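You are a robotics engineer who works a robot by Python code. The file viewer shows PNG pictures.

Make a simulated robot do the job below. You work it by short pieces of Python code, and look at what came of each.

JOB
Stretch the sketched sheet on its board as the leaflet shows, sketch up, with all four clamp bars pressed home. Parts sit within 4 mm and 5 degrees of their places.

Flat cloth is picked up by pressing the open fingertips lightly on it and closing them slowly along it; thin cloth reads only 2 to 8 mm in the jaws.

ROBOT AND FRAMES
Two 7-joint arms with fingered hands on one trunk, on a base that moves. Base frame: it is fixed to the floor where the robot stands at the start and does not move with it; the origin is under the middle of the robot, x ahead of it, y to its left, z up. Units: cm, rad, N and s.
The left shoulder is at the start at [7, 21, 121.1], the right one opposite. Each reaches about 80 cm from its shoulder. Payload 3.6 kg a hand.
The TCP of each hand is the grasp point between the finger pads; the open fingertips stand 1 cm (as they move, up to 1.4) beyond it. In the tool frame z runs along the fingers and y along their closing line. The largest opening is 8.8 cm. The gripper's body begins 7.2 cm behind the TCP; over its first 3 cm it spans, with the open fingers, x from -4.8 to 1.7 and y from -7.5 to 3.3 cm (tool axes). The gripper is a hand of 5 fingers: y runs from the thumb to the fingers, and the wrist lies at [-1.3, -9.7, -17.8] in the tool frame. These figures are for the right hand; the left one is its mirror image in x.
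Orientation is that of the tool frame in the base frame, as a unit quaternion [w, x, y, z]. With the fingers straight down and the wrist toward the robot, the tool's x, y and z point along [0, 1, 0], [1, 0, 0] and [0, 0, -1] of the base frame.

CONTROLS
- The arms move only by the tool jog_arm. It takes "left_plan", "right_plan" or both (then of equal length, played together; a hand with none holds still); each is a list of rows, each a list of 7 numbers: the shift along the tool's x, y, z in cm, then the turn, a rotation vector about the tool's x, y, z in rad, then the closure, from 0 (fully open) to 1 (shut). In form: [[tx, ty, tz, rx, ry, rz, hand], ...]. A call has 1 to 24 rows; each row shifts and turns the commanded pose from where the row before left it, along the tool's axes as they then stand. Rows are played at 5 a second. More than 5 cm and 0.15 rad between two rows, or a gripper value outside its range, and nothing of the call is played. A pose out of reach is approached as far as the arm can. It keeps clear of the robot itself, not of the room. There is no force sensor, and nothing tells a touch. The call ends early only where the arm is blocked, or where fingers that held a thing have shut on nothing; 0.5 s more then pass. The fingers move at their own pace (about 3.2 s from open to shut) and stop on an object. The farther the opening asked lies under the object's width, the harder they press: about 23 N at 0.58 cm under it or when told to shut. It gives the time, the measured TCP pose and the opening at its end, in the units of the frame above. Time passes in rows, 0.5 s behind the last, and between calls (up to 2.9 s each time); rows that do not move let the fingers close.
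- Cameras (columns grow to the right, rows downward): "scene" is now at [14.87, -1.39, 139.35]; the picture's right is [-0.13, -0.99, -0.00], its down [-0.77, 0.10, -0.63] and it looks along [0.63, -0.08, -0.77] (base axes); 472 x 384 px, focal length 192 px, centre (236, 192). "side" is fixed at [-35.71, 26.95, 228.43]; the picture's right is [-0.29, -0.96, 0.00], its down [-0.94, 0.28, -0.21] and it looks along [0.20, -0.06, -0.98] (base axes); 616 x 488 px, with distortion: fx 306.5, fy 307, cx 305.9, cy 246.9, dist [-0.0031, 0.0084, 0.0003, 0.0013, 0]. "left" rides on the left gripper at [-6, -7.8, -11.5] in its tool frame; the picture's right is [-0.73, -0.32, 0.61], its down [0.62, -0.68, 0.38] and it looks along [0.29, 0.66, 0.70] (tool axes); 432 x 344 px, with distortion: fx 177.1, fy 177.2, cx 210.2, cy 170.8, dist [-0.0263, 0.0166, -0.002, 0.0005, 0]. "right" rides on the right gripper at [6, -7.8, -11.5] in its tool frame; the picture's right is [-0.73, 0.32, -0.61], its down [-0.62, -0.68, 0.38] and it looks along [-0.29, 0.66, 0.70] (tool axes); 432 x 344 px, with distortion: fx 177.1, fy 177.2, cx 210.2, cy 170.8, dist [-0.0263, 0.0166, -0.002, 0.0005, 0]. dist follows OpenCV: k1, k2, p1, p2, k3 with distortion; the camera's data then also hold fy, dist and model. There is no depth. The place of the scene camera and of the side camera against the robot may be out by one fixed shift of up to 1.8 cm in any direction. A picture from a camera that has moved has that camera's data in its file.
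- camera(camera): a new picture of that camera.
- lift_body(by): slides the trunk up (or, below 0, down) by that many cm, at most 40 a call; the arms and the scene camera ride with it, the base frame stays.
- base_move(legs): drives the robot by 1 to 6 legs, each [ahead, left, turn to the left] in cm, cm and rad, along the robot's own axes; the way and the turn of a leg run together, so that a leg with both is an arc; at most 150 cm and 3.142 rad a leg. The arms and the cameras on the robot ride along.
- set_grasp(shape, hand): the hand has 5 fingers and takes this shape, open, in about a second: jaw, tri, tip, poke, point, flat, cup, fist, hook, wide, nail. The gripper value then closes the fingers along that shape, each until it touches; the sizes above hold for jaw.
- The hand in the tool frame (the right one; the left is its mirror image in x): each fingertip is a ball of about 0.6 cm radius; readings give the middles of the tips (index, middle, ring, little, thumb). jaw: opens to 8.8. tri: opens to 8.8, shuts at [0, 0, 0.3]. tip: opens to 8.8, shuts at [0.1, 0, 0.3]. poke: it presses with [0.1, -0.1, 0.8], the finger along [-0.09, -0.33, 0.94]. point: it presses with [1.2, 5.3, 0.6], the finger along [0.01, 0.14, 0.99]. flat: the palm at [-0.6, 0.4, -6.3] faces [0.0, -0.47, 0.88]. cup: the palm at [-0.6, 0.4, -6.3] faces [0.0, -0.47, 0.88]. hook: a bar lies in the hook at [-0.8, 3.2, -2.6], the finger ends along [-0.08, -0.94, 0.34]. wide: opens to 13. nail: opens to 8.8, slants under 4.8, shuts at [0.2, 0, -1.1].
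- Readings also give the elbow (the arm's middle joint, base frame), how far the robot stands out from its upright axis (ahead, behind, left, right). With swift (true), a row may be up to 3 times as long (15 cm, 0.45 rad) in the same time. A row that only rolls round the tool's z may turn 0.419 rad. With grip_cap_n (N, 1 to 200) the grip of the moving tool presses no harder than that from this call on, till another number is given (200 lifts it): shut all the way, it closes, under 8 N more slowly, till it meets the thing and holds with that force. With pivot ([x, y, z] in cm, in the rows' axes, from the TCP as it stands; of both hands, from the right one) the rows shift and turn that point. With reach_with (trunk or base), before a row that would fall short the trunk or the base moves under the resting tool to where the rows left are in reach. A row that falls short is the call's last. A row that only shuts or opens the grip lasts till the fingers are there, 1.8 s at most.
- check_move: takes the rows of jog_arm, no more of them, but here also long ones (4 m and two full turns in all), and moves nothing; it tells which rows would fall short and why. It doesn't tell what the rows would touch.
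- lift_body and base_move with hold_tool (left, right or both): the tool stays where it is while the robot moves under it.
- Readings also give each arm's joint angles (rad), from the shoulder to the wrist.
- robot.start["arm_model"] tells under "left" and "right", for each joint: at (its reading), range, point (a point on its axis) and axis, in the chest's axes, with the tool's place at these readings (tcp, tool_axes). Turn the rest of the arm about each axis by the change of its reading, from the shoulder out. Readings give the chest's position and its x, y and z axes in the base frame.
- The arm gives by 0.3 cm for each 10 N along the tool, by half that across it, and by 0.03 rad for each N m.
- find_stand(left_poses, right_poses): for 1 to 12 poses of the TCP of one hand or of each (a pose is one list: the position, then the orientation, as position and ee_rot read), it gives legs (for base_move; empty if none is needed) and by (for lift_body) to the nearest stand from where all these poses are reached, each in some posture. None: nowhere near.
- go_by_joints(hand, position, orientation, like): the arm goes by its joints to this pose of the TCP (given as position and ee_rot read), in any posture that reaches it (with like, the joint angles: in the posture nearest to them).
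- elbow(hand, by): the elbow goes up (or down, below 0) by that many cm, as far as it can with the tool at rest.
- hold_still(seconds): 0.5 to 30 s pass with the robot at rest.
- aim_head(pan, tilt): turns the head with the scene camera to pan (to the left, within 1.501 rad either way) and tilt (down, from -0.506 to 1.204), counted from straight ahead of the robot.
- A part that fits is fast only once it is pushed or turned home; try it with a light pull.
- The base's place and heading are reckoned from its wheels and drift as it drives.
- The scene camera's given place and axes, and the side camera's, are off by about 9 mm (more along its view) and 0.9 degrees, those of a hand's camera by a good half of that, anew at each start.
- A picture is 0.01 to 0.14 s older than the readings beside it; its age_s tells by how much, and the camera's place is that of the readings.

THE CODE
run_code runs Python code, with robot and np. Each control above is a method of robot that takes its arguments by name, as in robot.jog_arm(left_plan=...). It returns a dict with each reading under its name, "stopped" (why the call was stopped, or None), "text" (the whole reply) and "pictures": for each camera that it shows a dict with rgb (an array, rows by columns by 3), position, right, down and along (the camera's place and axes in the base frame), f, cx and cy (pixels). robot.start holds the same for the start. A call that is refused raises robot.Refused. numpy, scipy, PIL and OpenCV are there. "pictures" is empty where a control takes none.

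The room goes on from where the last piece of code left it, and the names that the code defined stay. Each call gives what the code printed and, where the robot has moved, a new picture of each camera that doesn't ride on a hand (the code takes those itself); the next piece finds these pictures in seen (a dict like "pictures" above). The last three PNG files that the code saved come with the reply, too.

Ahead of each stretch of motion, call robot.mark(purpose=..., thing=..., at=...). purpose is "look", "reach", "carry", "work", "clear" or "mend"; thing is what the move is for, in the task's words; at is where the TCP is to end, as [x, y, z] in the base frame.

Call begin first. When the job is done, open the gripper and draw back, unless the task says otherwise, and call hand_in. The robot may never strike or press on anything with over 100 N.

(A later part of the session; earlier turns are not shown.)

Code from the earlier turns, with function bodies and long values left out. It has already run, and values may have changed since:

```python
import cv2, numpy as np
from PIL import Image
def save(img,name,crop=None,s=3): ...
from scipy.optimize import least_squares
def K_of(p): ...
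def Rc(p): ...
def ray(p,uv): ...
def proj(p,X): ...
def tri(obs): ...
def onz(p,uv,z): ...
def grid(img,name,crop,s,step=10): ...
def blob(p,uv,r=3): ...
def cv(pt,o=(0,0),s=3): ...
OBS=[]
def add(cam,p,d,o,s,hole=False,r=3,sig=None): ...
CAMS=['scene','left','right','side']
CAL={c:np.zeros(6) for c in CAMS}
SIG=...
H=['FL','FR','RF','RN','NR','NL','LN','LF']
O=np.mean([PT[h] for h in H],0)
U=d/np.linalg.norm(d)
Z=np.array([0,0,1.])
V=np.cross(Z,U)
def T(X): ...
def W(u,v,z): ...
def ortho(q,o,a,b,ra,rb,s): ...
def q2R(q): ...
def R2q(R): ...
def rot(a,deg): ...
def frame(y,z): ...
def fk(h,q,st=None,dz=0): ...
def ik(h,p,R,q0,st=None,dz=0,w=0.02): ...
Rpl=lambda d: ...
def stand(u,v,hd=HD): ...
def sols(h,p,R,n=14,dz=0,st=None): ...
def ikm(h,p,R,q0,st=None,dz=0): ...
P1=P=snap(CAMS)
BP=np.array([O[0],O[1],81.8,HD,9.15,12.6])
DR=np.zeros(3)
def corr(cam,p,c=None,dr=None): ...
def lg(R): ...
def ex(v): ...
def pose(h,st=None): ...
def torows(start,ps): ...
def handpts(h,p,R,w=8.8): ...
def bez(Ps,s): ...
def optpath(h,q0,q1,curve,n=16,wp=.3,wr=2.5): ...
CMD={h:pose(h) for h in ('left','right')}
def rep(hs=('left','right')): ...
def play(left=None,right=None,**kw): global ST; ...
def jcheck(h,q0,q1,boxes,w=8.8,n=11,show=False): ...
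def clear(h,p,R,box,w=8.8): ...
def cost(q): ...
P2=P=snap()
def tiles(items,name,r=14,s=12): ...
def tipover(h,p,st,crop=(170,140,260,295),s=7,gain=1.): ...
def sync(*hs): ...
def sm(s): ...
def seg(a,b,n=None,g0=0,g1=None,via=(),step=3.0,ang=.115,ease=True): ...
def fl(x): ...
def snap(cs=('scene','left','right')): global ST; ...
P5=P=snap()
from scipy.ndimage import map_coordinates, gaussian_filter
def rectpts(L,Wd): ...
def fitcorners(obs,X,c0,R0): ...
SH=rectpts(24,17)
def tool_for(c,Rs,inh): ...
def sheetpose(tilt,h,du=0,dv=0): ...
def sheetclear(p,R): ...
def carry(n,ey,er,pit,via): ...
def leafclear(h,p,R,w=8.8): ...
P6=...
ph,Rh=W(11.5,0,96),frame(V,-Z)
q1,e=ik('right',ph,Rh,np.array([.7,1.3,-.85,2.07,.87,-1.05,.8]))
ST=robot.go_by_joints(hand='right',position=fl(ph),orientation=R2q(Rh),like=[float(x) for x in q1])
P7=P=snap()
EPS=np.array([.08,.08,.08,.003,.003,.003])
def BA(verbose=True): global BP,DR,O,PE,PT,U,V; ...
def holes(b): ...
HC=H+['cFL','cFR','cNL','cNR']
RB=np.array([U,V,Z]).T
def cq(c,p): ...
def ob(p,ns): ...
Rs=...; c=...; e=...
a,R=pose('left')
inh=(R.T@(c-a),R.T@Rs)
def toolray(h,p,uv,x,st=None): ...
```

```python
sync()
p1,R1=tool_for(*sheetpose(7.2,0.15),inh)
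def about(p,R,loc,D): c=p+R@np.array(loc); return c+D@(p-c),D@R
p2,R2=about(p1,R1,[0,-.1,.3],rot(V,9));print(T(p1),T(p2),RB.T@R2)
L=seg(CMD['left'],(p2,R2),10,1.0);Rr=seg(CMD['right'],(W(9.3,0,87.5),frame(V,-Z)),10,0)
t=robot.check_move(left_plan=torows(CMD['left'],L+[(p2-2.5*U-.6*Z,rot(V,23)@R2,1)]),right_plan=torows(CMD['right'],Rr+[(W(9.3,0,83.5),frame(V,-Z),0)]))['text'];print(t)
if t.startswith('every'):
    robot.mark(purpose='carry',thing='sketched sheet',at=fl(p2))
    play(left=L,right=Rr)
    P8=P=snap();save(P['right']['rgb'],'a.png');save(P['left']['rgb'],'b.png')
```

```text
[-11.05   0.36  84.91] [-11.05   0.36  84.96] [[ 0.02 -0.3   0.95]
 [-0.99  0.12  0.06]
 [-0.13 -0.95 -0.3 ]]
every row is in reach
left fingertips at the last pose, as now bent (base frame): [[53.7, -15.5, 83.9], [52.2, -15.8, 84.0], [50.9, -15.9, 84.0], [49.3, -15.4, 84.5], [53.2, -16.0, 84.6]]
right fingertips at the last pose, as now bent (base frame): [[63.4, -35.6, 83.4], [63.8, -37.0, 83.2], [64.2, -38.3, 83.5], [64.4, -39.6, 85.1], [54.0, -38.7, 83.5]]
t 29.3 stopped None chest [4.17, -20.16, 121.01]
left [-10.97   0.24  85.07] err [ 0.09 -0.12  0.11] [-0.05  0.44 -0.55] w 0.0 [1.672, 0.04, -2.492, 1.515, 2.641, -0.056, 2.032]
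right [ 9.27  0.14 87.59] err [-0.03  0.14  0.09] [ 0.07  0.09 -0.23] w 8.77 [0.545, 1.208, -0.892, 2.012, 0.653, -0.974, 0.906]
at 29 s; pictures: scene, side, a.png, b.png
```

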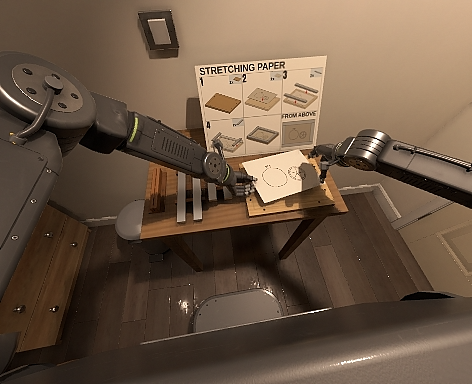

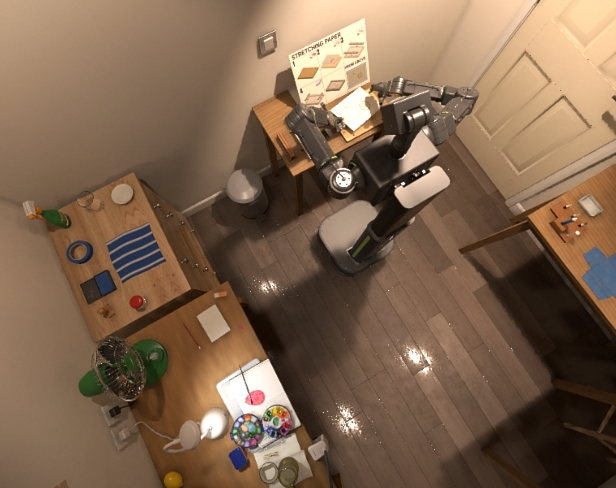

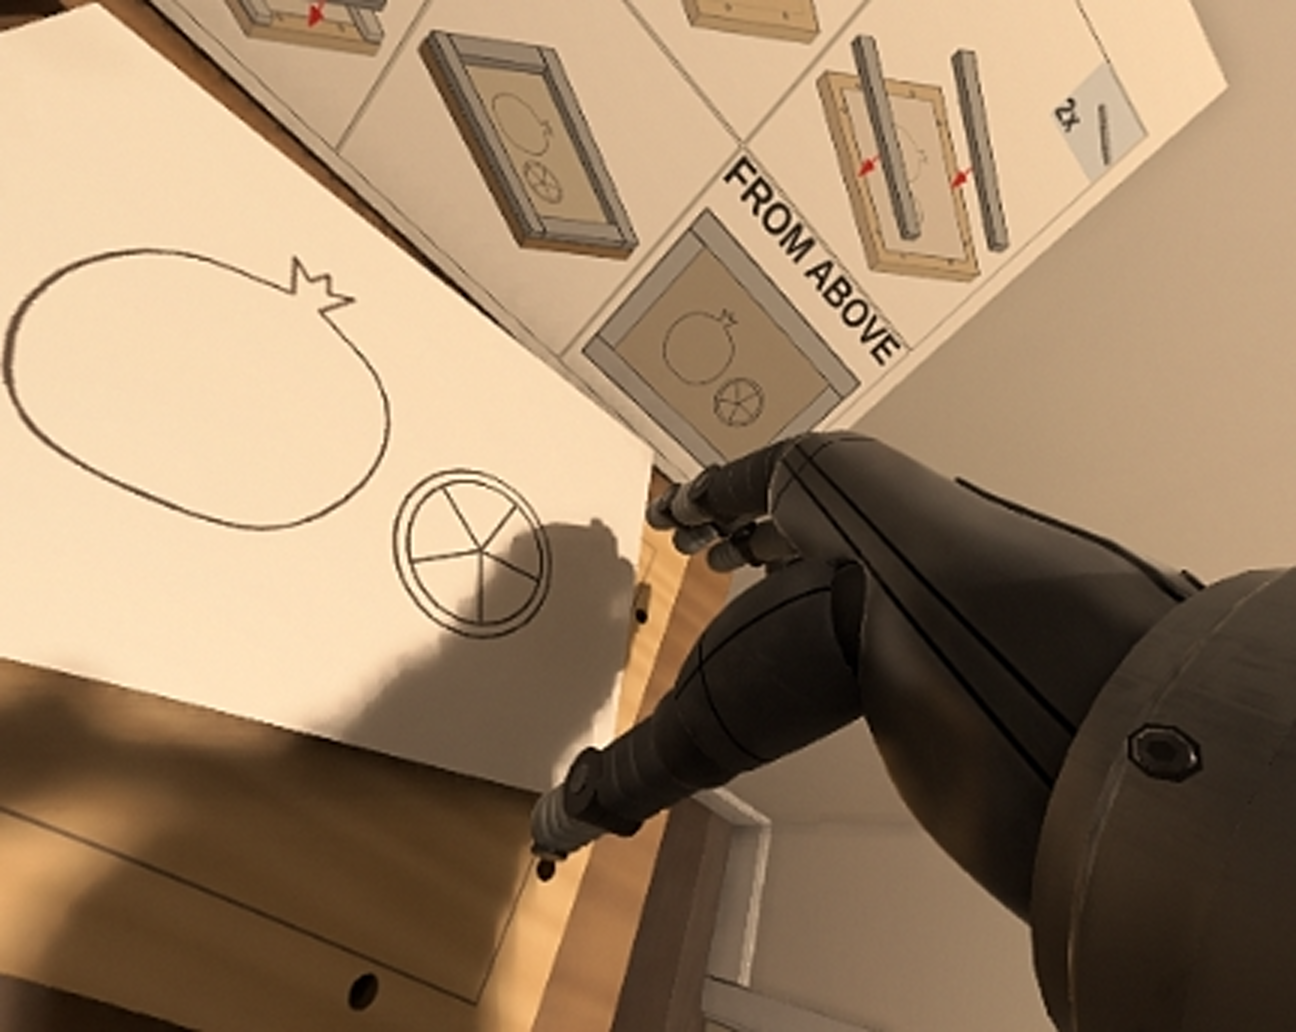

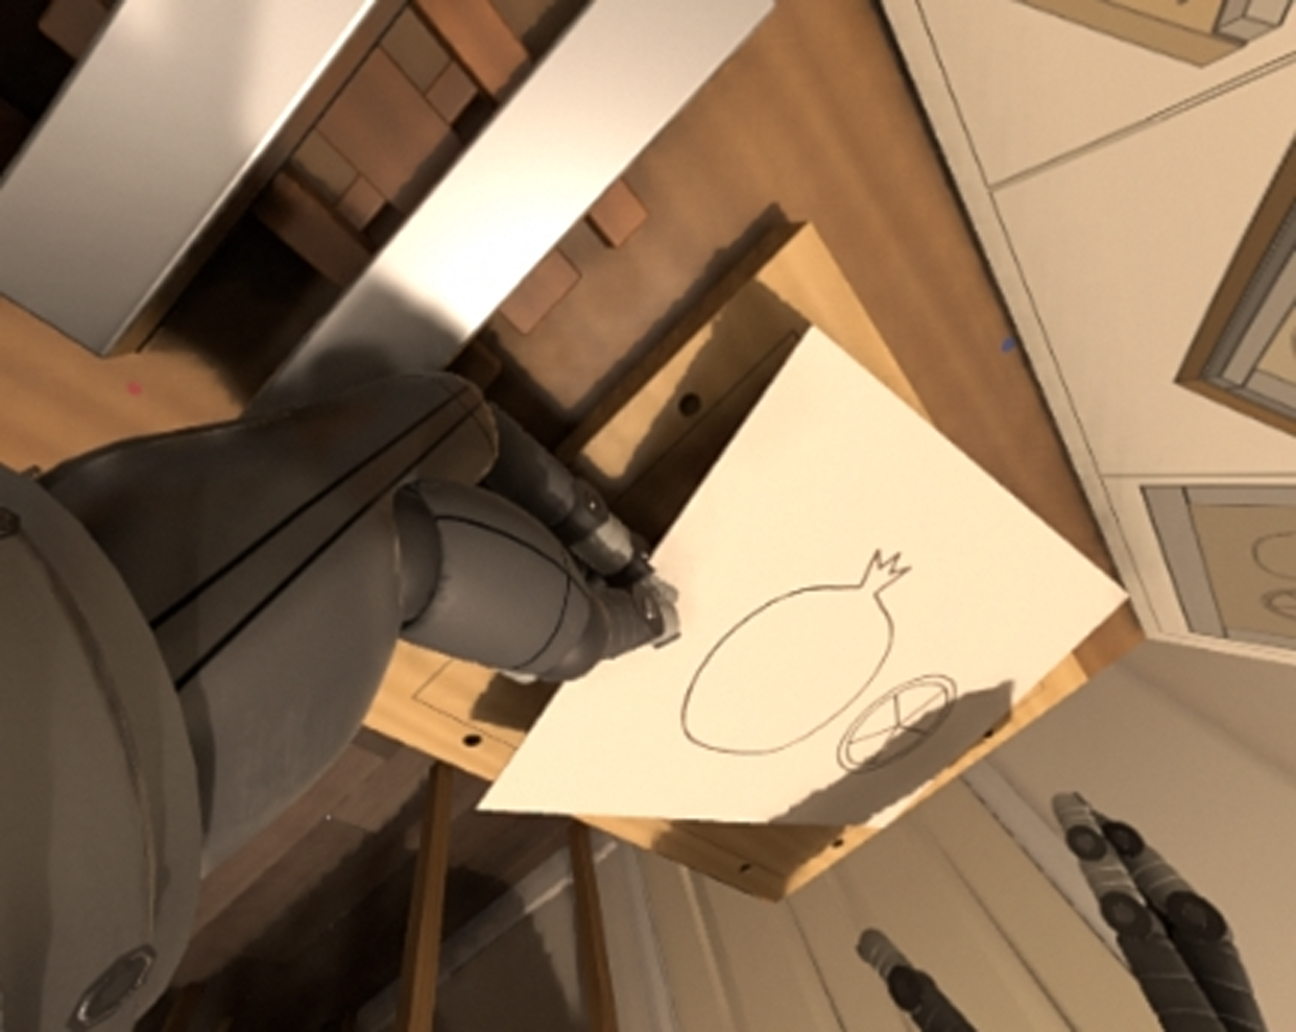

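```python
def register(c,p,pts,prior=1.0):
    X=np.array([PT[k] if isinstance(k,str) else W(*k) for k in pts]);uv=np.array(list(pts.values()))
    def f(e): return np.r_[((proj(corr(c,p,CAL[c]+e),X)-uv)/.35).ravel(),e/EPS/prior]
    s=least_squares(f,np.zeros(6));PE[id(p)]=s.x;print('reg',c,s.x[:3],np.degrees(s.x[3:]),'res',(s.fun[:-6]*.35));return cq(c,p)
d=dict(LF=(689,405),NL=(472,740),NR=(745,867),RN=(837,843),cFL=(806,222),blue=(1008,345));add('left',P8['left'],d,(0,0),3,sig=.4)
qL=register('left',P8['left'],{k:cv(v) for k,v in d.items()})
d=dict(NR=(363,991),RN=(546,869),RF=(641,615),lTR=(1229,87));add('right',P8['right'],d,(0,0),3,sig=.4)
qR=register('right',P8['right'],{k:cv(v) for k,v in d.items()})
c,Rs,e=fitcorners([(qL,[0,1,2,3],[cv(x) for x in [(474,810),(874,828),(1131,597),(814,323)]]),(qR,[2,3],[cv(x) for x in [(653,452),(101,0)]])],SH,*sheetpose(7,0))
a,R=pose('left');inh=(R.T@(c-a),R.T@Rs);print(e,inh[0]+SH@inh[1].T,np.array([T(x) for x in c+SH@Rs.T]),sep='\n');print(np.degrees(lg(RB.T@Rs)))
print(ST['left_fingertips']);print((np.array(ST['left_fingertips'])-inh[0])@inh[1])
grid(P8['left']['rgb'],'a.png',(160,150,250,240),10)
grid(P8['scene']['rgb'],'b.png',(215,135,345,225),9)
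```

```text
reg left [0.1  0.43 0.21] [-0.17 -0.17  0.01] res [-0.32  0.79  0.08  0.25 -0.11 -0.34  0.09 -0.38  0.6   0.05 -0.29  0.07]
reg right [0.01 0.04 0.04] [0.11 0.13 0.17] res [ 0.23  0.16 -0.19 -0.49 -0.33  0.43  0.2   0.07]
1.9930256721720525
[[  8.48  -1.95   0.93]
 [  3.64  -5.28  24.2 ]
 [-12.8   -2.15  21.22]
 [ -7.97   1.17  -2.05]]
[[ -9.39  -8.35  85.58]
 [ 13.74  -2.79  82.42]
 [  9.77  13.74  82.41]
 [-13.37   8.18  85.57]]
[-0.92  7.53 13.49]
[[-0.5, 0.11, 0.4], [1.0, 0.09, 0.3], [2.31, 0.01, -0.14], [3.58, 0.11, -1.18], [-0.09, -0.51, 0.23]]
[[-10.99   0.66  -0.53]
 [-11.38  -0.78  -0.73]
 [-12.06  -1.99  -0.78]
 [-13.34  -3.02  -0.89]
 [-11.15   0.17   0.04]]
at 29 s; pictures: a.png, b.png
```

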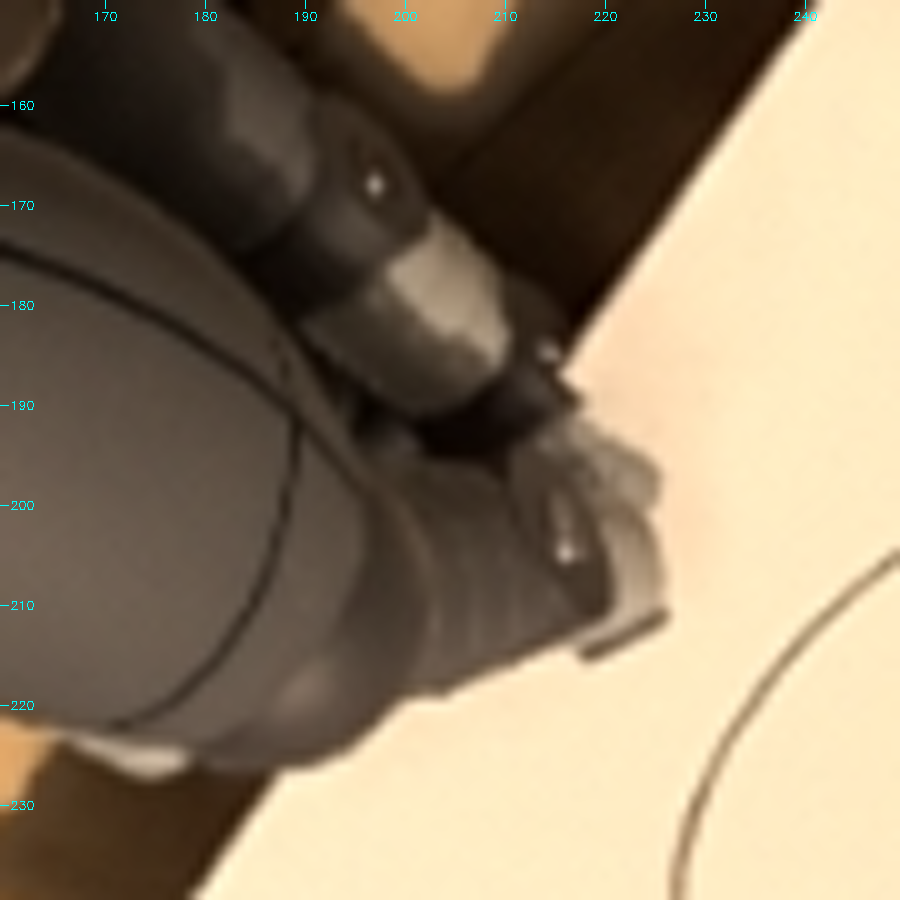

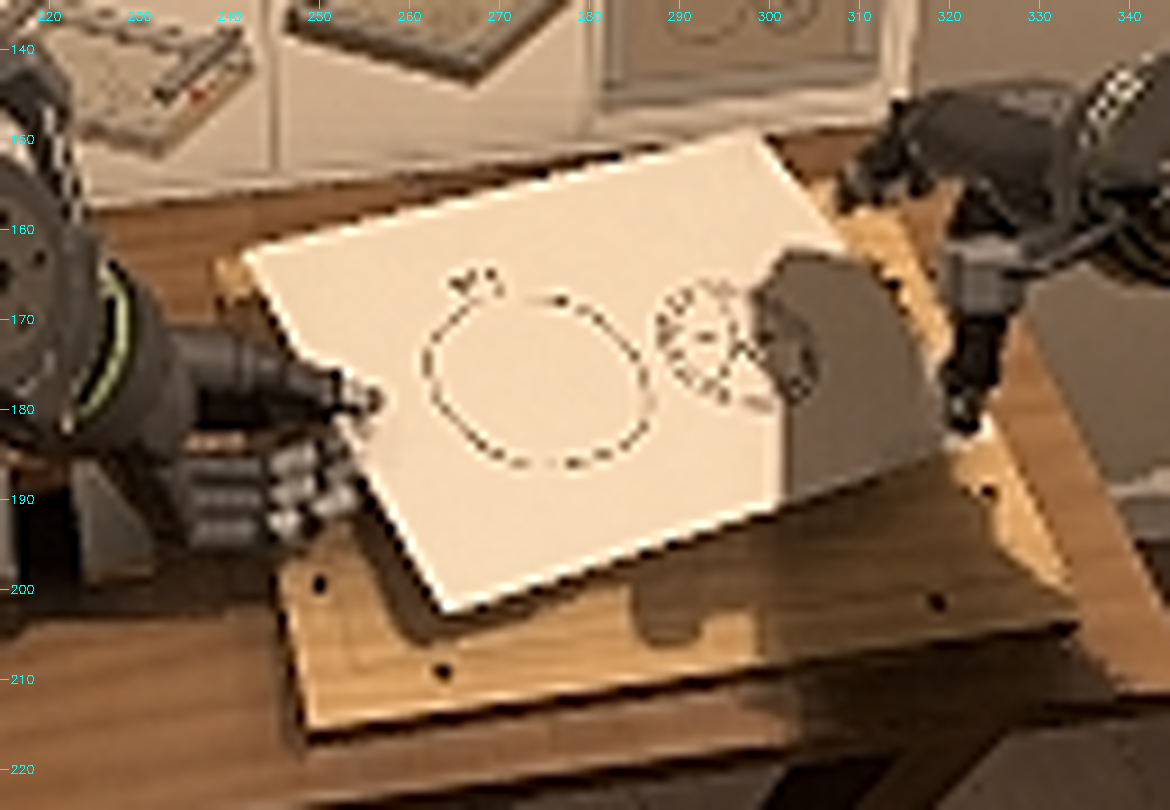

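```python
sync('left');a,R=CMD['left']
loc=[-.2,-.1,.3]
p1,R1=about(a,R,loc,rot(Rs[:,1],-5.5));p1=p1+2.0*Z
p2,R2=about(p1,R1,loc,rot(Z,-13.5))
pin=(np.array(loc)-inh[0])@inh[1];print(pin)
cur=T(p2+R2@np.array(loc));want=np.array([12-(12-pin[0])*np.cos(np.radians(10.5)),pin[1]]);print(cur,want)
p2=p2+(want[0]-cur[0])*U+(want[1]-cur[1])*V
L=[]
for i in range(1,11):
    s1=sm(min(1,i/4));s2=sm(max(0,(i-3)/7))
    pp,RR=about(a,R,loc,rot(Z,-13.5*s2)@rot(Rs[:,1],-5.5*s1));L.append((pp+2*s1*Z+s2*((want[0]-cur[0])*U+(want[1]-cur[1])*V),RR,1.))
t=robot.check_move(left_plan=torows(CMD['left'],L+[(p2-2.5*U-2.6*Z,rot(V,28)@R2,1)]))['text'];print(t)
if t.startswith('every'):
    robot.mark(purpose='mend',thing='sketched sheet',at=fl(p2))
    play(left=L)
    P9=P=snap();save(P['right']['rgb'],'a.png');save(P['left']['rgb'],'b.png')
```

```text
[-11.11   0.34  -0.36]
[-10.65   0.45  87.1 ] [-10.73   0.34]
every row is in reach
left fingertips at the last pose, as now bent (base frame): [[53.5, -15.6, 83.9], [52.0, -15.5, 84.1], [50.7, -15.4, 84.3], [49.4, -14.5, 84.8], [53.1, -15.9, 84.6]]
t 31.8 stopped None chest [4.17, -20.14, 121.01]
left [-10.97   0.22  86.99] err [ 0.1  -0.01 -0.05] [ 0.14 -0.31  0.14] w 0.0 [1.461, 0.253, -2.126, 1.412, 2.309, -0.398, 1.873]
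at 32 s; pictures: scene, side, a.png, b.png
```

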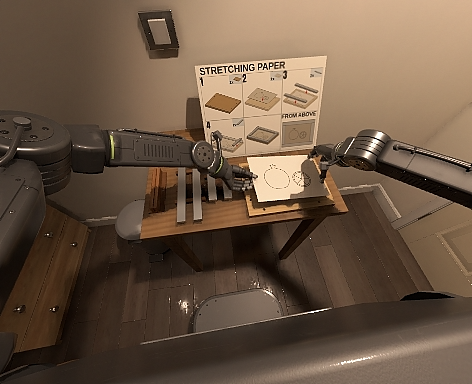

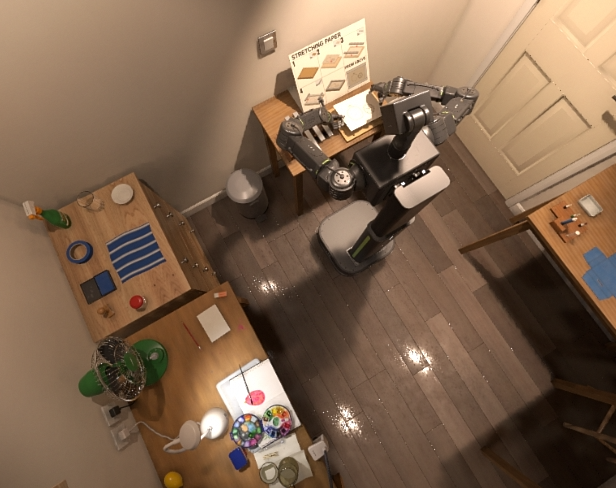

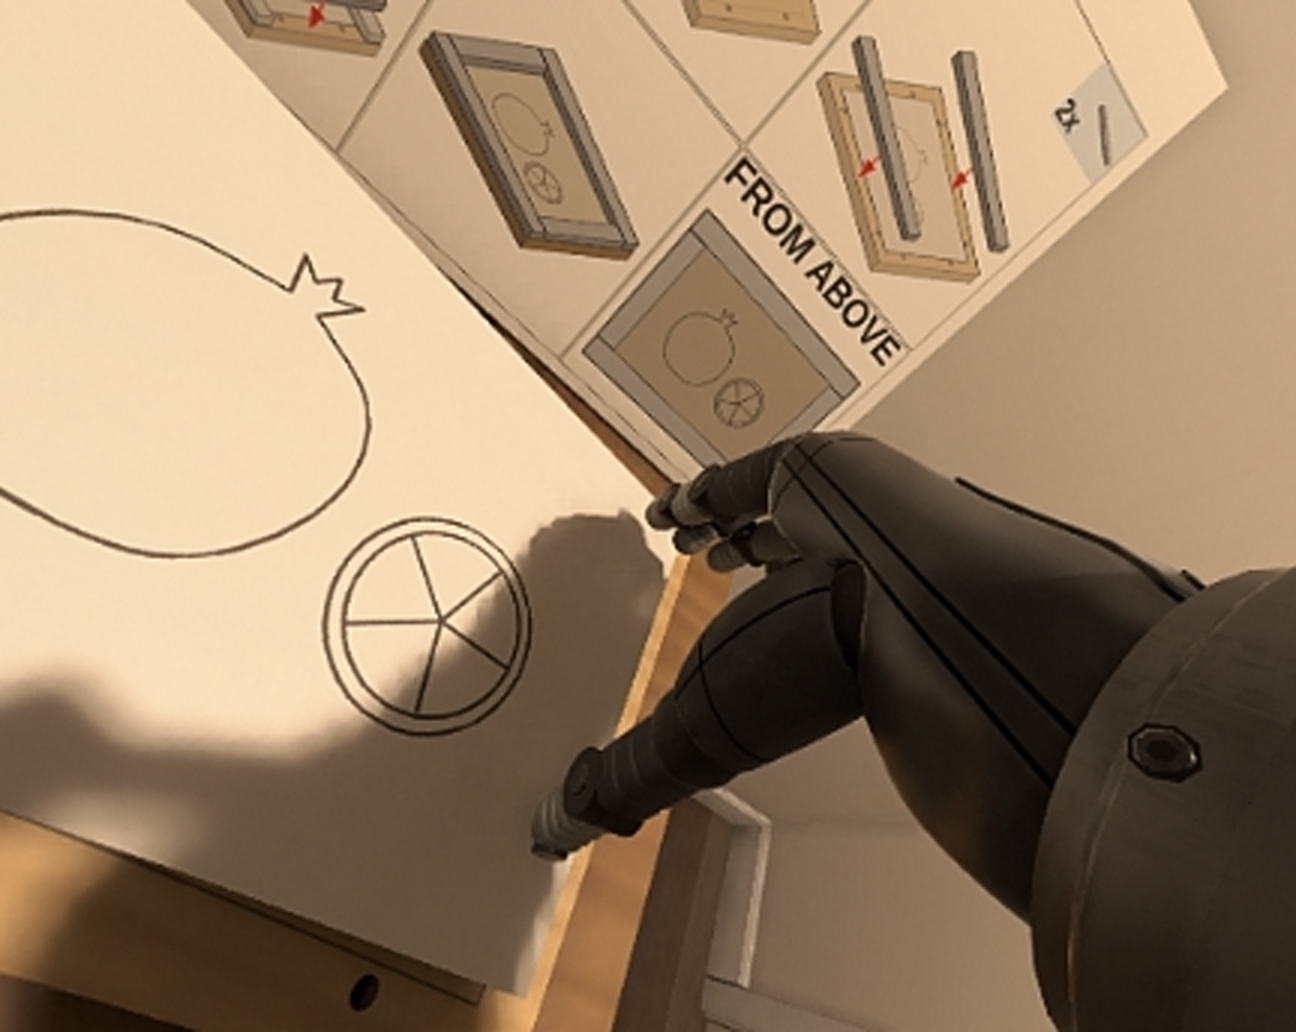

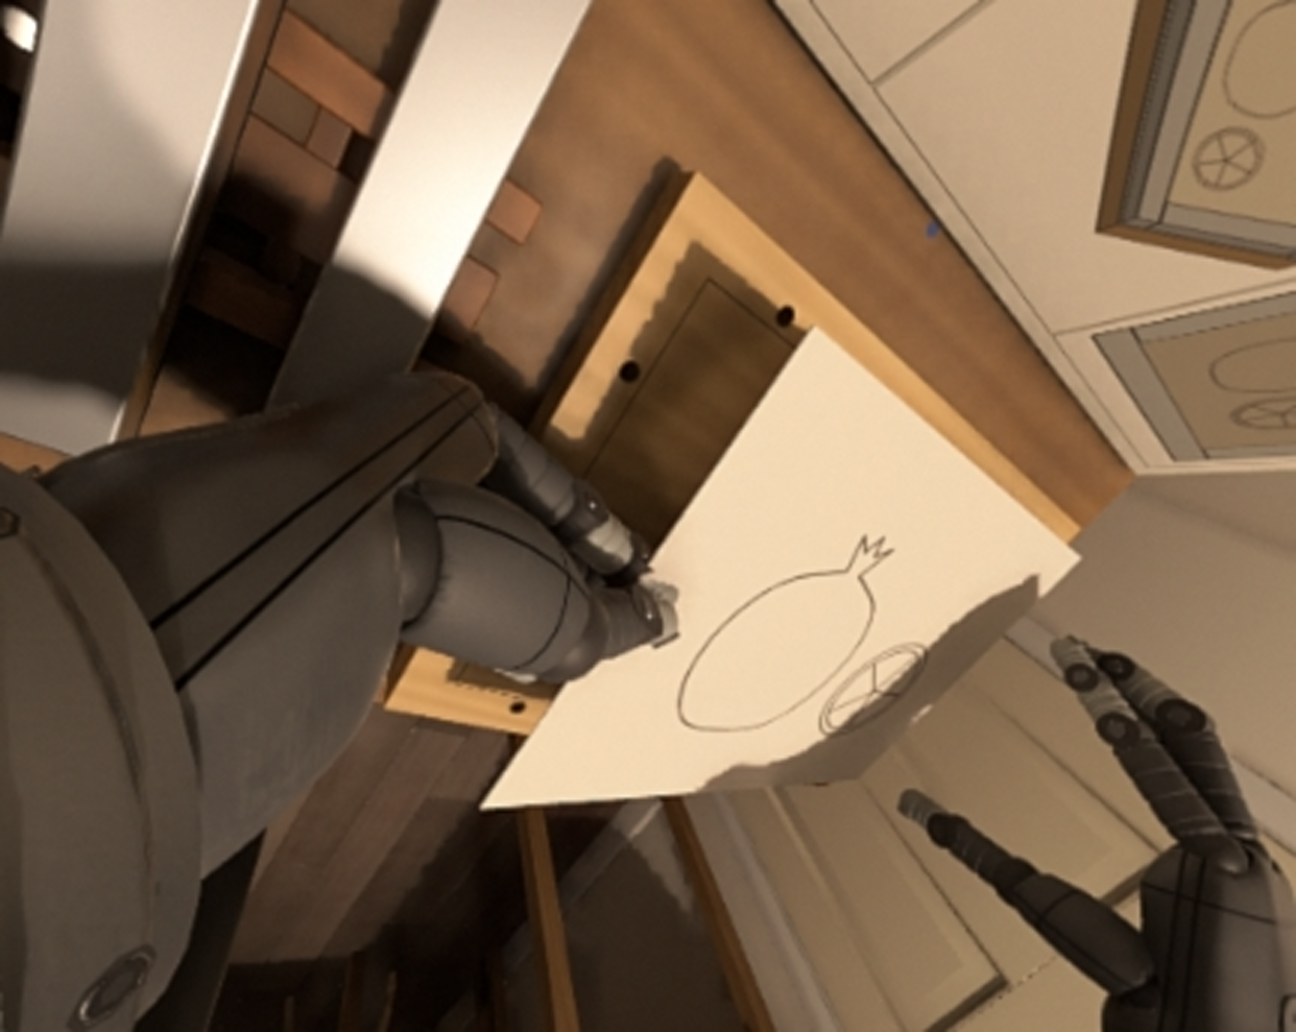

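```python
MASKP={'right':np.array([(640,495),(700,455),(810,420),(880,435),(1200,560),(1296,560),(1296,1032),(1020,1032),(1020,930),(850,730),(650,840),(560,870),(520,850),(530,790),(650,700),(690,610),(740,580),(640,545)])/3,
       'left':np.array([(0,455),(410,365),(480,375),(660,540),(690,600),(680,660),(570,690),(400,650),(370,750),(210,880),(200,1032),(0,1032)])/3}
def edgefit(views,c,Rs,ws=(5,2.5,2),prior=None,minG=6,draw=None,dens=3,extra=None):
    # views: (cam,q,segments); prior: sigmas on (du,dv,dz,ru,rv,rz) about the start pose
    c0,R0=c.copy(),Rs.copy();x=np.zeros(6);sg=np.array(prior if prior is not None else [5,5,5,.5,.5,.5],float)
    Pz=lambda x:(c0+RB@x[:3],ex(RB@x[3:])@R0)
    ims=[gaussian_filter(q['rgb'].astype(float),(.5,.5,0)) for _,q,_ in views]
    for w in ws:
        c,Rs=Pz(x);D=[]
        for (cam,q,segs),im in zip(views,ims):
            Xs=[];Ts=[];Ns=[];Ws=[]
            for A,B in segs:
                A=np.array(A,float);B=np.array(B,float);n=int(np.clip(np.linalg.norm(B-A)*dens,12,60))
                X=A+(B-A)*np.linspace(.08,.92,n)[:,None];Xw=c+X@Rs.T
                uv=proj(q,Xw);tg=proj(q,Xw+(Rs@(B-A))*1e-3)-uv;tg/=np.linalg.norm(tg,axis=1)[:,None];nr=np.c_[-tg[:,1],tg[:,0]]
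                for i in range(n):
                    if (Xw[i]-q['position'])@q['along']<2 or not(w+1<uv[i,0]<im.shape[1]-w-2 and w+1<uv[i,1]<im.shape[0]-w-2): continue
                    if cam in MASKP and cv2.pointPolygonTest(MASKP[cam].astype(np.float32),tuple(map(float,uv[i])),True)>-2: continue
                    s=np.arange(-w-.5,w+.51,.1);pr=0
                    for o in (-.7,0,.7):
                        pt=uv[i]+o*tg[i]+s[:,None]*nr[i];pr=pr+np.stack([map_coordinates(im[...,k],[pt[:,1],pt[:,0]],order=1) for k in range(3)],1)/3
                    g=np.linalg.norm(pr[10:]-pr[:-10],axis=1);ss=s[5:-5];j=g.argmax()
                    if g[j]<minG or j in(0,len(g)-1): continue
                    m=(abs(ss-ss[j])<1.2)*np.clip(g-.6*g[j],0,None);Xs.append(X[i]);Ts.append(uv[i]+nr[i]*(m@ss)/m.sum());Ns.append(nr[i]);Ws.append(np.sqrt(12/n))
            D.append((q,np.array(Xs).reshape(-1,3),np.array(Ts).reshape(-1,2),np.array(Ns).reshape(-1,2),np.array(Ws)))
        def res(x):
            c,Rs=Pz(x);return np.concatenate([((proj(q,c+X@Rs.T)-t)*n).sum(1) for q,X,t,n,_ in D])
        w0=np.concatenate([d[4] for d in D]);wt=w0
        for it in range(6):
            s=least_squares(lambda x:np.r_[res(x)*wt/.5,x/sg,extra(*Pz(x)) if extra else []],x);x=s.x;r=res(x);wt=w0/np.sqrt(1+(r/(.5 if it>1 else 1.2))**2)
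    c,Rs=Pz(x);sd=np.sqrt(np.diag(np.linalg.inv(s.jac.T@s.jac)))
    print('edgefit n',[len(d[1]) for d in D],'med',np.median(abs(r)).round(2),'sd',sd[:3],np.degrees(sd[3:]))
    if draw:
        for (cam,q,segs),d,nm in zip(views,D,draw):
            im=cv2.resize(q['rgb'],None,fx=3,fy=3,interpolation=cv2.INTER_CUBIC)
            for A,B in segs:
                X=c+np.linspace(A,B,30)@Rs.T;X=X[(X-q['position'])@q['along']>3]
                if len(X)>1: cv2.polylines(im,[np.clip((proj(q,X)+.5)*3-.5,-5000,5000).round().astype(np.int32)],False,(0,255,0),1)
            for t in d[2]: cv2.circle(im,tuple(int(round(v)) for v in (t+.5)*3-.5),1,(255,0,0),-1)
            Image.fromarray(im).save(nm)
    return c,Rs
def loop(X): return [(X[i],X[(i+1)%len(X)]) for i in range(len(X))]
d=dict(LF=(629,371),FL=(785,315),NL=(517,707),cFL=(695,172),cNL=(384,708),blue=(933,230));add('left',P9['left'],d,(0,0),3,sig=.4)
d=dict(NR=(364,992),lTR=(1229,88));add('right',P9['right'],d,(0,0),3,sig=.4)
add('left',P9['left'],dict(i1=(848,571),i2=(859,578),i3=(874,691)),(0,0),3)
add('right',P9['right'],dict(i1=(290,290),i2=(318,317),i3=(440,621)),(0,0),3)
OBS[:]=[o for o in OBS if o[2] not in('hBR','hTR')]
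BA();RB=np.array([U,V,Z]).T
qL,qR=cq('left',P9['left']),cq('right',P9['right'])
for p in (P8['left'],P9['left'],P8['right'],P9['right']): print(PE[id(p)][:3],np.degrees(PE[id(p)][3:]))
c,Rs,e=fitcorners([(qL,[0,1,2,3],[cv(x) for x in [(479,808),(857,779),(1083,557),(814,324)]]),(qR,[1],[cv((526,997))])],SH,*sheetpose(10,0))
c,Rs=edgefit([('left',qL,loop(SH)),('right',qR,loop(SH))],c,Rs,ws=(2.5,2),draw=['a.png','b.png'])
a,R=pose('left');inh=(R.T@(c-a),R.T@Rs);print(e,inh[0]+SH@inh[1].T,np.array([T(x) for x in c+SH@Rs.T]),sep='\n');print(np.degrees(lg(RB.T@Rs)))
```

```text
scene [-1.    0.74  1.47] [-1.25 -0.24  0.35]
left [ 0.03  0.26 -0.08] [ 0.05 -0.26 -0.08]
right [ 0.41 -0.69 -0.77] [0.3  0.06 0.35]
side [-0.58 -0.14  0.37] [ 0.16  0.11 -0.42]
rms 0.5916855254344061 3.9690318728327725 board [ 56.43 -28.5   82.2    0.26   9.12  12.61] 15.046509406876957 drift [-0.14  0.27] 0.23836108107808146
sd [0.08 0.08 0.1 ]
[0.04 0.32 0.13] [-0.06 -0.07  0.02]
[0.09 0.21 0.31] [-0.25  0.08  0.05]
[ 0.   -0.    0.04] [0.06 0.04 0.13]
[ 0.03 -0.03  0.03] [0.01 0.04 0.12]
edgefit n [194, 113] med 0.2 sd [0.02 0.01 0.02] [0.12 0.07 0.08]
0.2990325603565793
[[  8.51  -1.91   1.  ]
 [  3.61  -2.69  24.48]
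 [-12.79   0.31  21.16]
 [ -7.89   1.09  -2.32]]
[[-11.37  -8.59  87.34]
 [ 12.38  -8.02  83.95]
 [ 12.02   8.97  84.23]
 [-11.73   8.41  87.62]]
[0.87 8.12 1.29]
at 32 s; pictures: a.png, b.png
```

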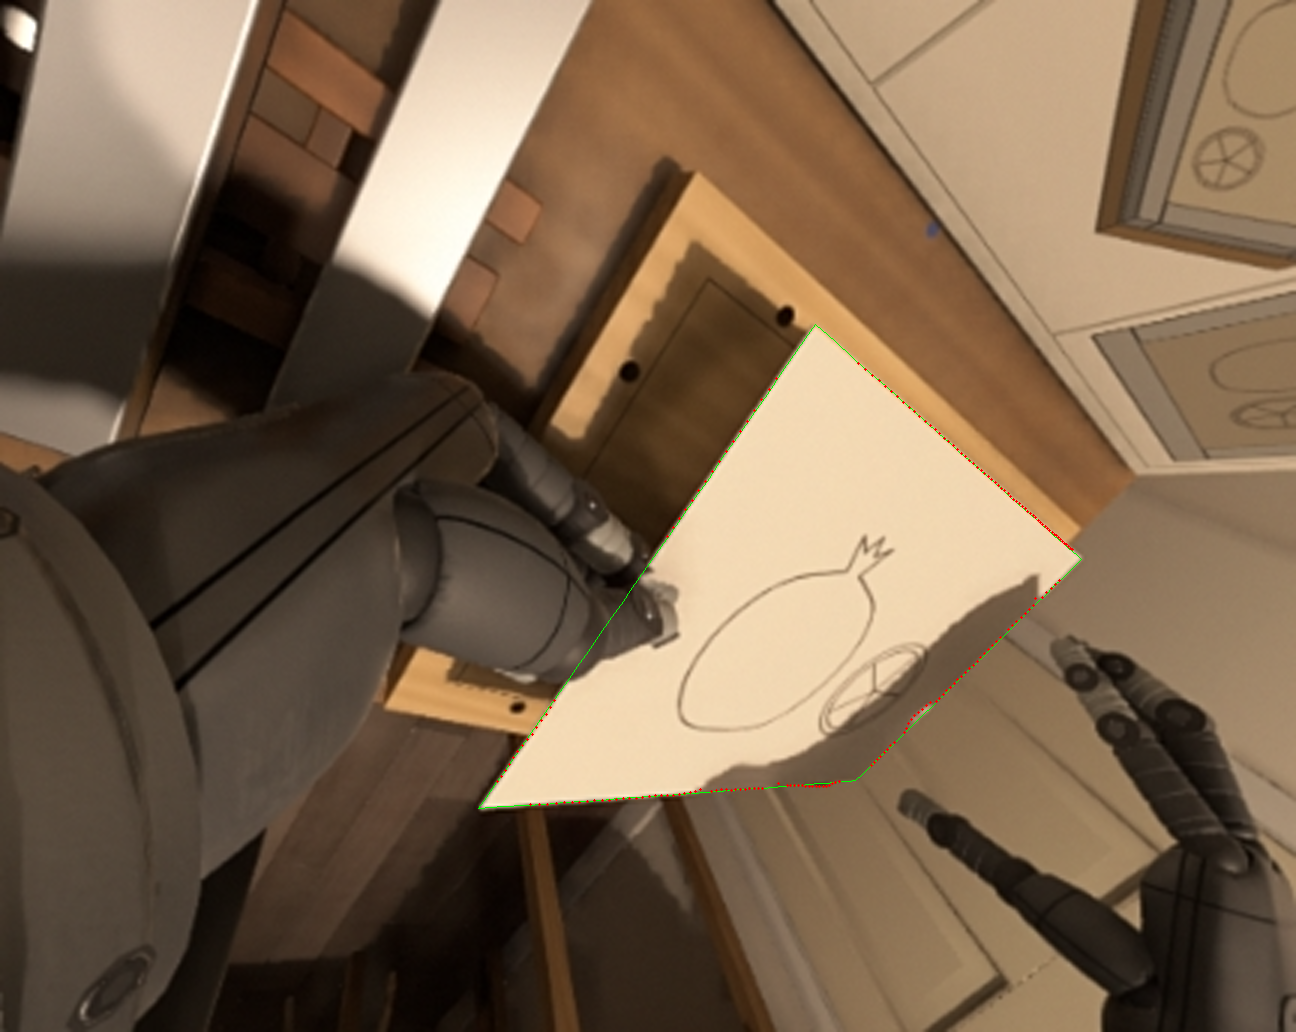

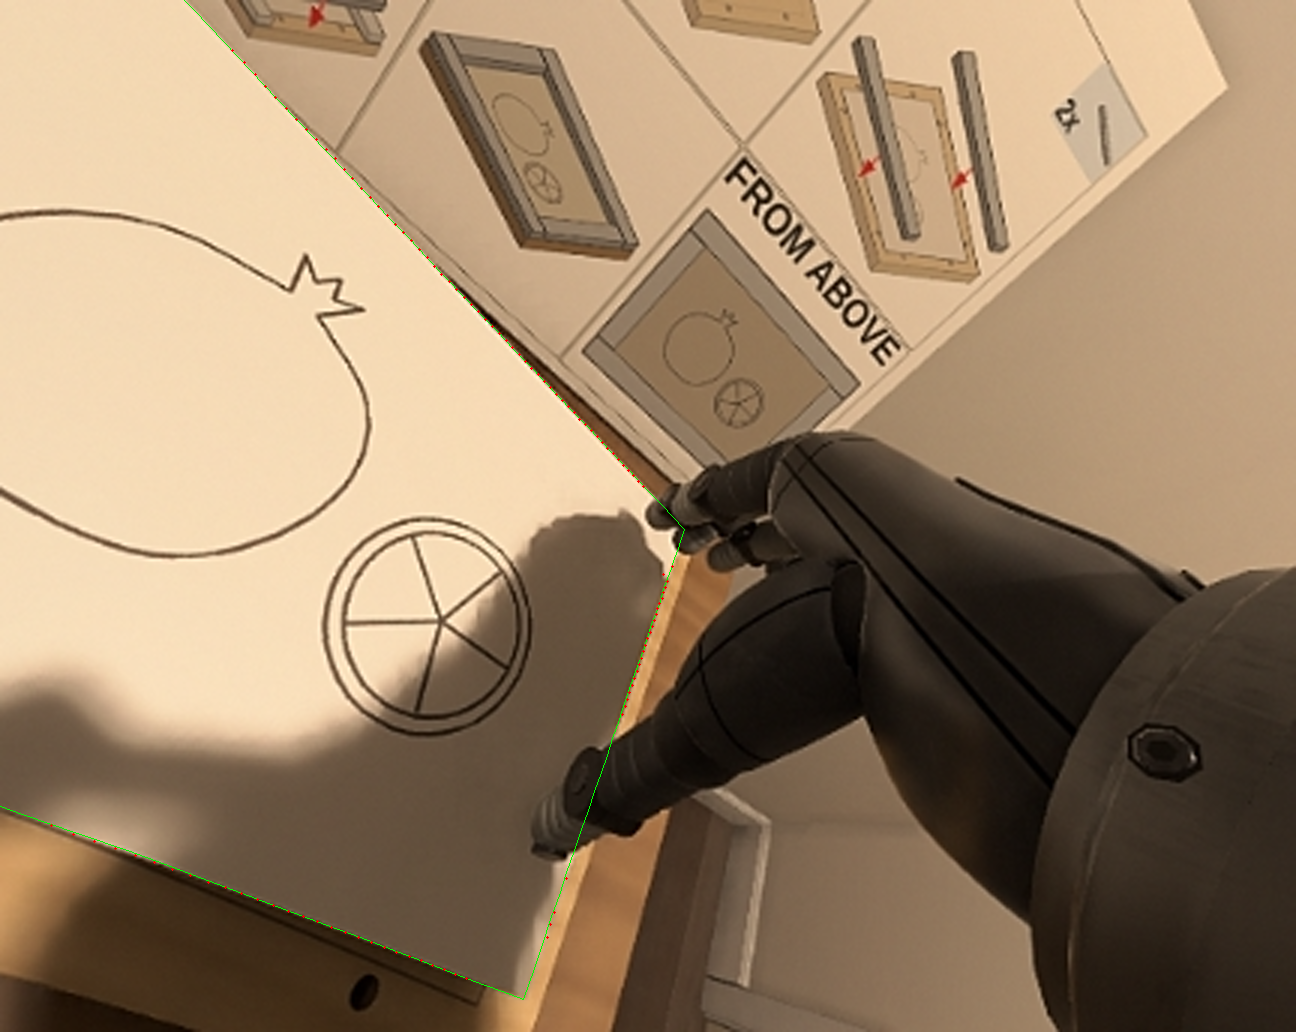

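```python
sync('left')
tg=tool_for(*sheetpose(10,0.0),inh);print(T(tg[0]))
robot.mark(purpose='carry',thing='sketched sheet',at=fl(tg[0]))
play(left=seg(CMD['left'],tg,5,1.))
P10=P=snap()
BOARD=rectpts(28,21)
def autoreg(c,p,names,r=5,prior=2,extra={}):
    q=cq(c,p);pts={}
    for n in names:
        uv=proj(q,PT[n])[0];rr=int(np.clip(.3*177/((PT[n]-q['position'])@q['along'])*1.3+1.5,2,9));pts[n]=blob2(p,uv,rr)
    pts.update(extra);return register(c,p,pts,prior)
def blob2(p,uv,r):
    g=p['rgb'].astype(float)[...,:2].mean(2);x0,y0=int(round(uv[0])),int(round(uv[1]));R_=r+5
    g=np.pad(g,20,mode='edge');w=g[y0-R_+20:y0+R_+21,x0-R_+20:x0+R_+21];s=6
    w=cv2.resize(w,None,fx=s,fy=s,interpolation=cv2.INTER_CUBIC);b=gaussian_filter(w,s*r/4)
    j=np.unravel_index(b.argmin(),b.shape);yy,xx=np.indices(w.shape);d=np.hypot(yy-j[0],xx-j[1])/s
    bg=np.percentile(w[(d>r*.9)&(d<r*1.3)],25);m=(w<(w[j]+bg)/2).astype(np.uint8)
    n,lab=cv2.connectedComponents(m);m=(lab==lab[j])&(d<r*1.2)
    return np.array([x0-R_+(xx[m].mean()+.5)/s-.5,y0-R_+(yy[m].mean()+.5)/s-.5])
qL=autoreg('left',P['left'],['LF','FL','NL']);qR=autoreg('right',P['right'],['NR','RF'],extra={'lTR':cv((1229,88))})
c,Rs=edgefit([('left',qL,loop(SH)),('right',qR,loop(SH))],*sheetpose(10,.15),ws=(6,3,2),draw=['a.png','b.png'])
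a,R=pose('left');inh=(R.T@(c-a),R.T@Rs);print(inh[0]+SH@inh[1].T,np.array([T(x) for x in c+SH@Rs.T]),sep='\n');print(np.degrees(lg(RB.T@Rs)))
```

```text
[-11.02   0.24  85.85]
t 33.6 stopped None chest [4.17, -20.14, 121.01]
left [-11.03   0.26  85.83] err [-0.02  0.02 -0.02] [-0.12 -0.01 -0.08] w 0.0 [1.44, 0.234, -2.119, 1.361, 2.311, -0.452, 1.855]
reg left [ 0.05  0.14 -0.67] [-1.21 -0.42 -0.03] res [ 0.41 -0.57 -0.21  0.07 -0.26  0.79]
reg right [-0.01  0.06  0.07] [0.11 0.09 0.1 ] res [ 0.07 -0.02 -0.18  0.08  0.05  0.01]
edgefit n [124, 124] med 0.46 sd [0.02 0.01 0.02] [0.25 0.11 0.1 ]
[[  8.37  -2.38   0.92]
 [  3.54  -3.65  24.4 ]
 [-12.77  -0.05  21.24]
 [ -7.94   1.22  -2.24]]
[[-11.61  -8.4   86.84]
 [ 12.11  -8.6   83.18]
 [ 12.15   8.39  82.55]
 [-11.57   8.58  86.2 ]]
[-2.14  8.76 -0.3 ]
at 34 s; pictures: scene, side, a.png, b.png
```

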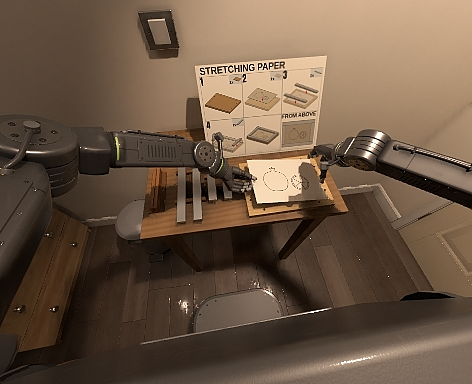

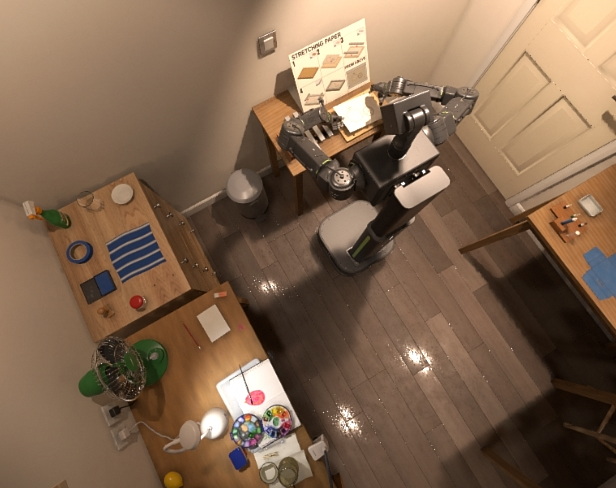

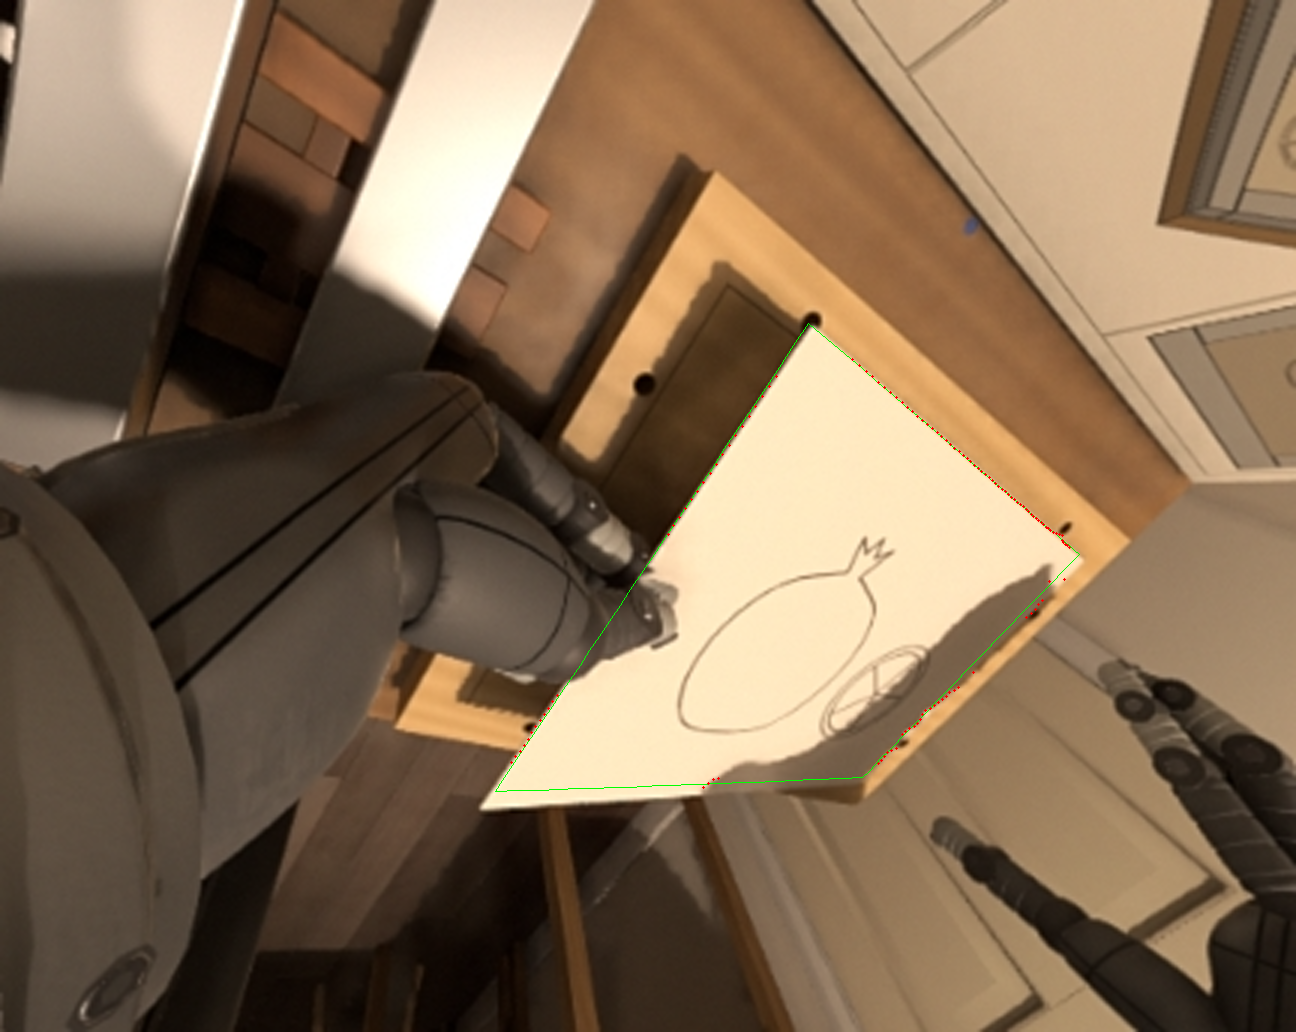

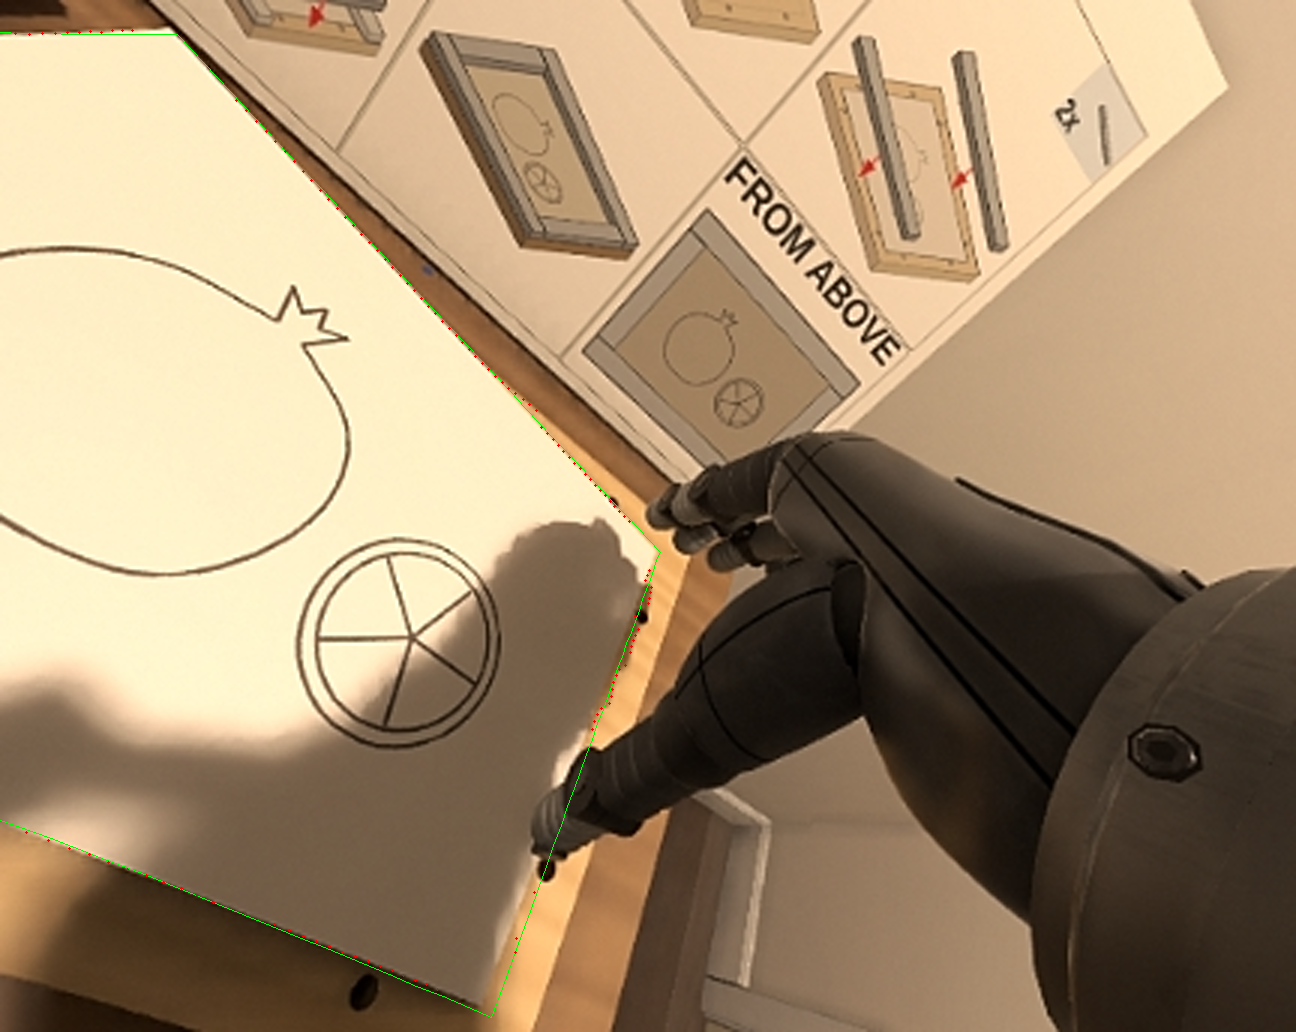

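```python
d=dict(LF=(644,383),cFL=(715,170),cNL=(394,728),FR=(1065,528),cFR=(1133,541),cNR=(860,803),blue=(971,226))
qL=register('left',P['left'],{k:cv(v) for k,v in d.items()},2)
c,Rs,e=fitcorners([(qL,[0,1,2,3],[cv(x) for x in [(479,809),(857,780),(1085,559),(814,324)]]),(qR,[3],[cv((168,27))])],SH,*sheetpose(10,0));print(e,np.array([T(x) for x in c+SH@Rs.T]))
c,Rs=edgefit([('left',qL,loop(SH)),('right',qR,loop(SH))],c,Rs,ws=(1.5,1.2))
a,R=pose('left');inh=(R.T@(c-a),R.T@Rs);print(inh[0]+SH@inh[1].T,np.array([T(x) for x in c+SH@Rs.T]),sep='\n');print(np.degrees(lg(RB.T@Rs)))
Image.fromarray(ortho(qR,W(0,0,O[2]),U,V,(2,16),(-11,12),50)).save('a.png')
```

```text
reg left [0.04 0.31 0.21] [ 0.18 -0.09  0.02] res [-0.05  0.51 -0.17  0.    0.58 -0.12  0.53 -0.32 -0.37 -0.41 -1.13  0.8   0.26 -0.26]
0.5469527673967036 [[-11.59  -8.6   86.35]
 [ 12.05  -8.54  82.2 ]
 [ 12.     8.46  82.23]
 [-11.63   8.4   86.37]]
edgefit n [184, 116] med 0.16 sd [0.02 0.01 0.01] [0.12 0.07 0.07]
[[  8.64  -1.91   1.12]
 [  3.6   -2.87  24.56]
 [-12.79   0.12  21.16]
 [ -7.75   1.08  -2.29]]
[[-11.58  -8.62  86.3 ]
 [ 12.1   -8.55  82.38]
 [ 12.04   8.45  82.41]
 [-11.63   8.38  86.32]]
[0.07 9.39 0.18]
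at 34 s; pictures: a.png
```

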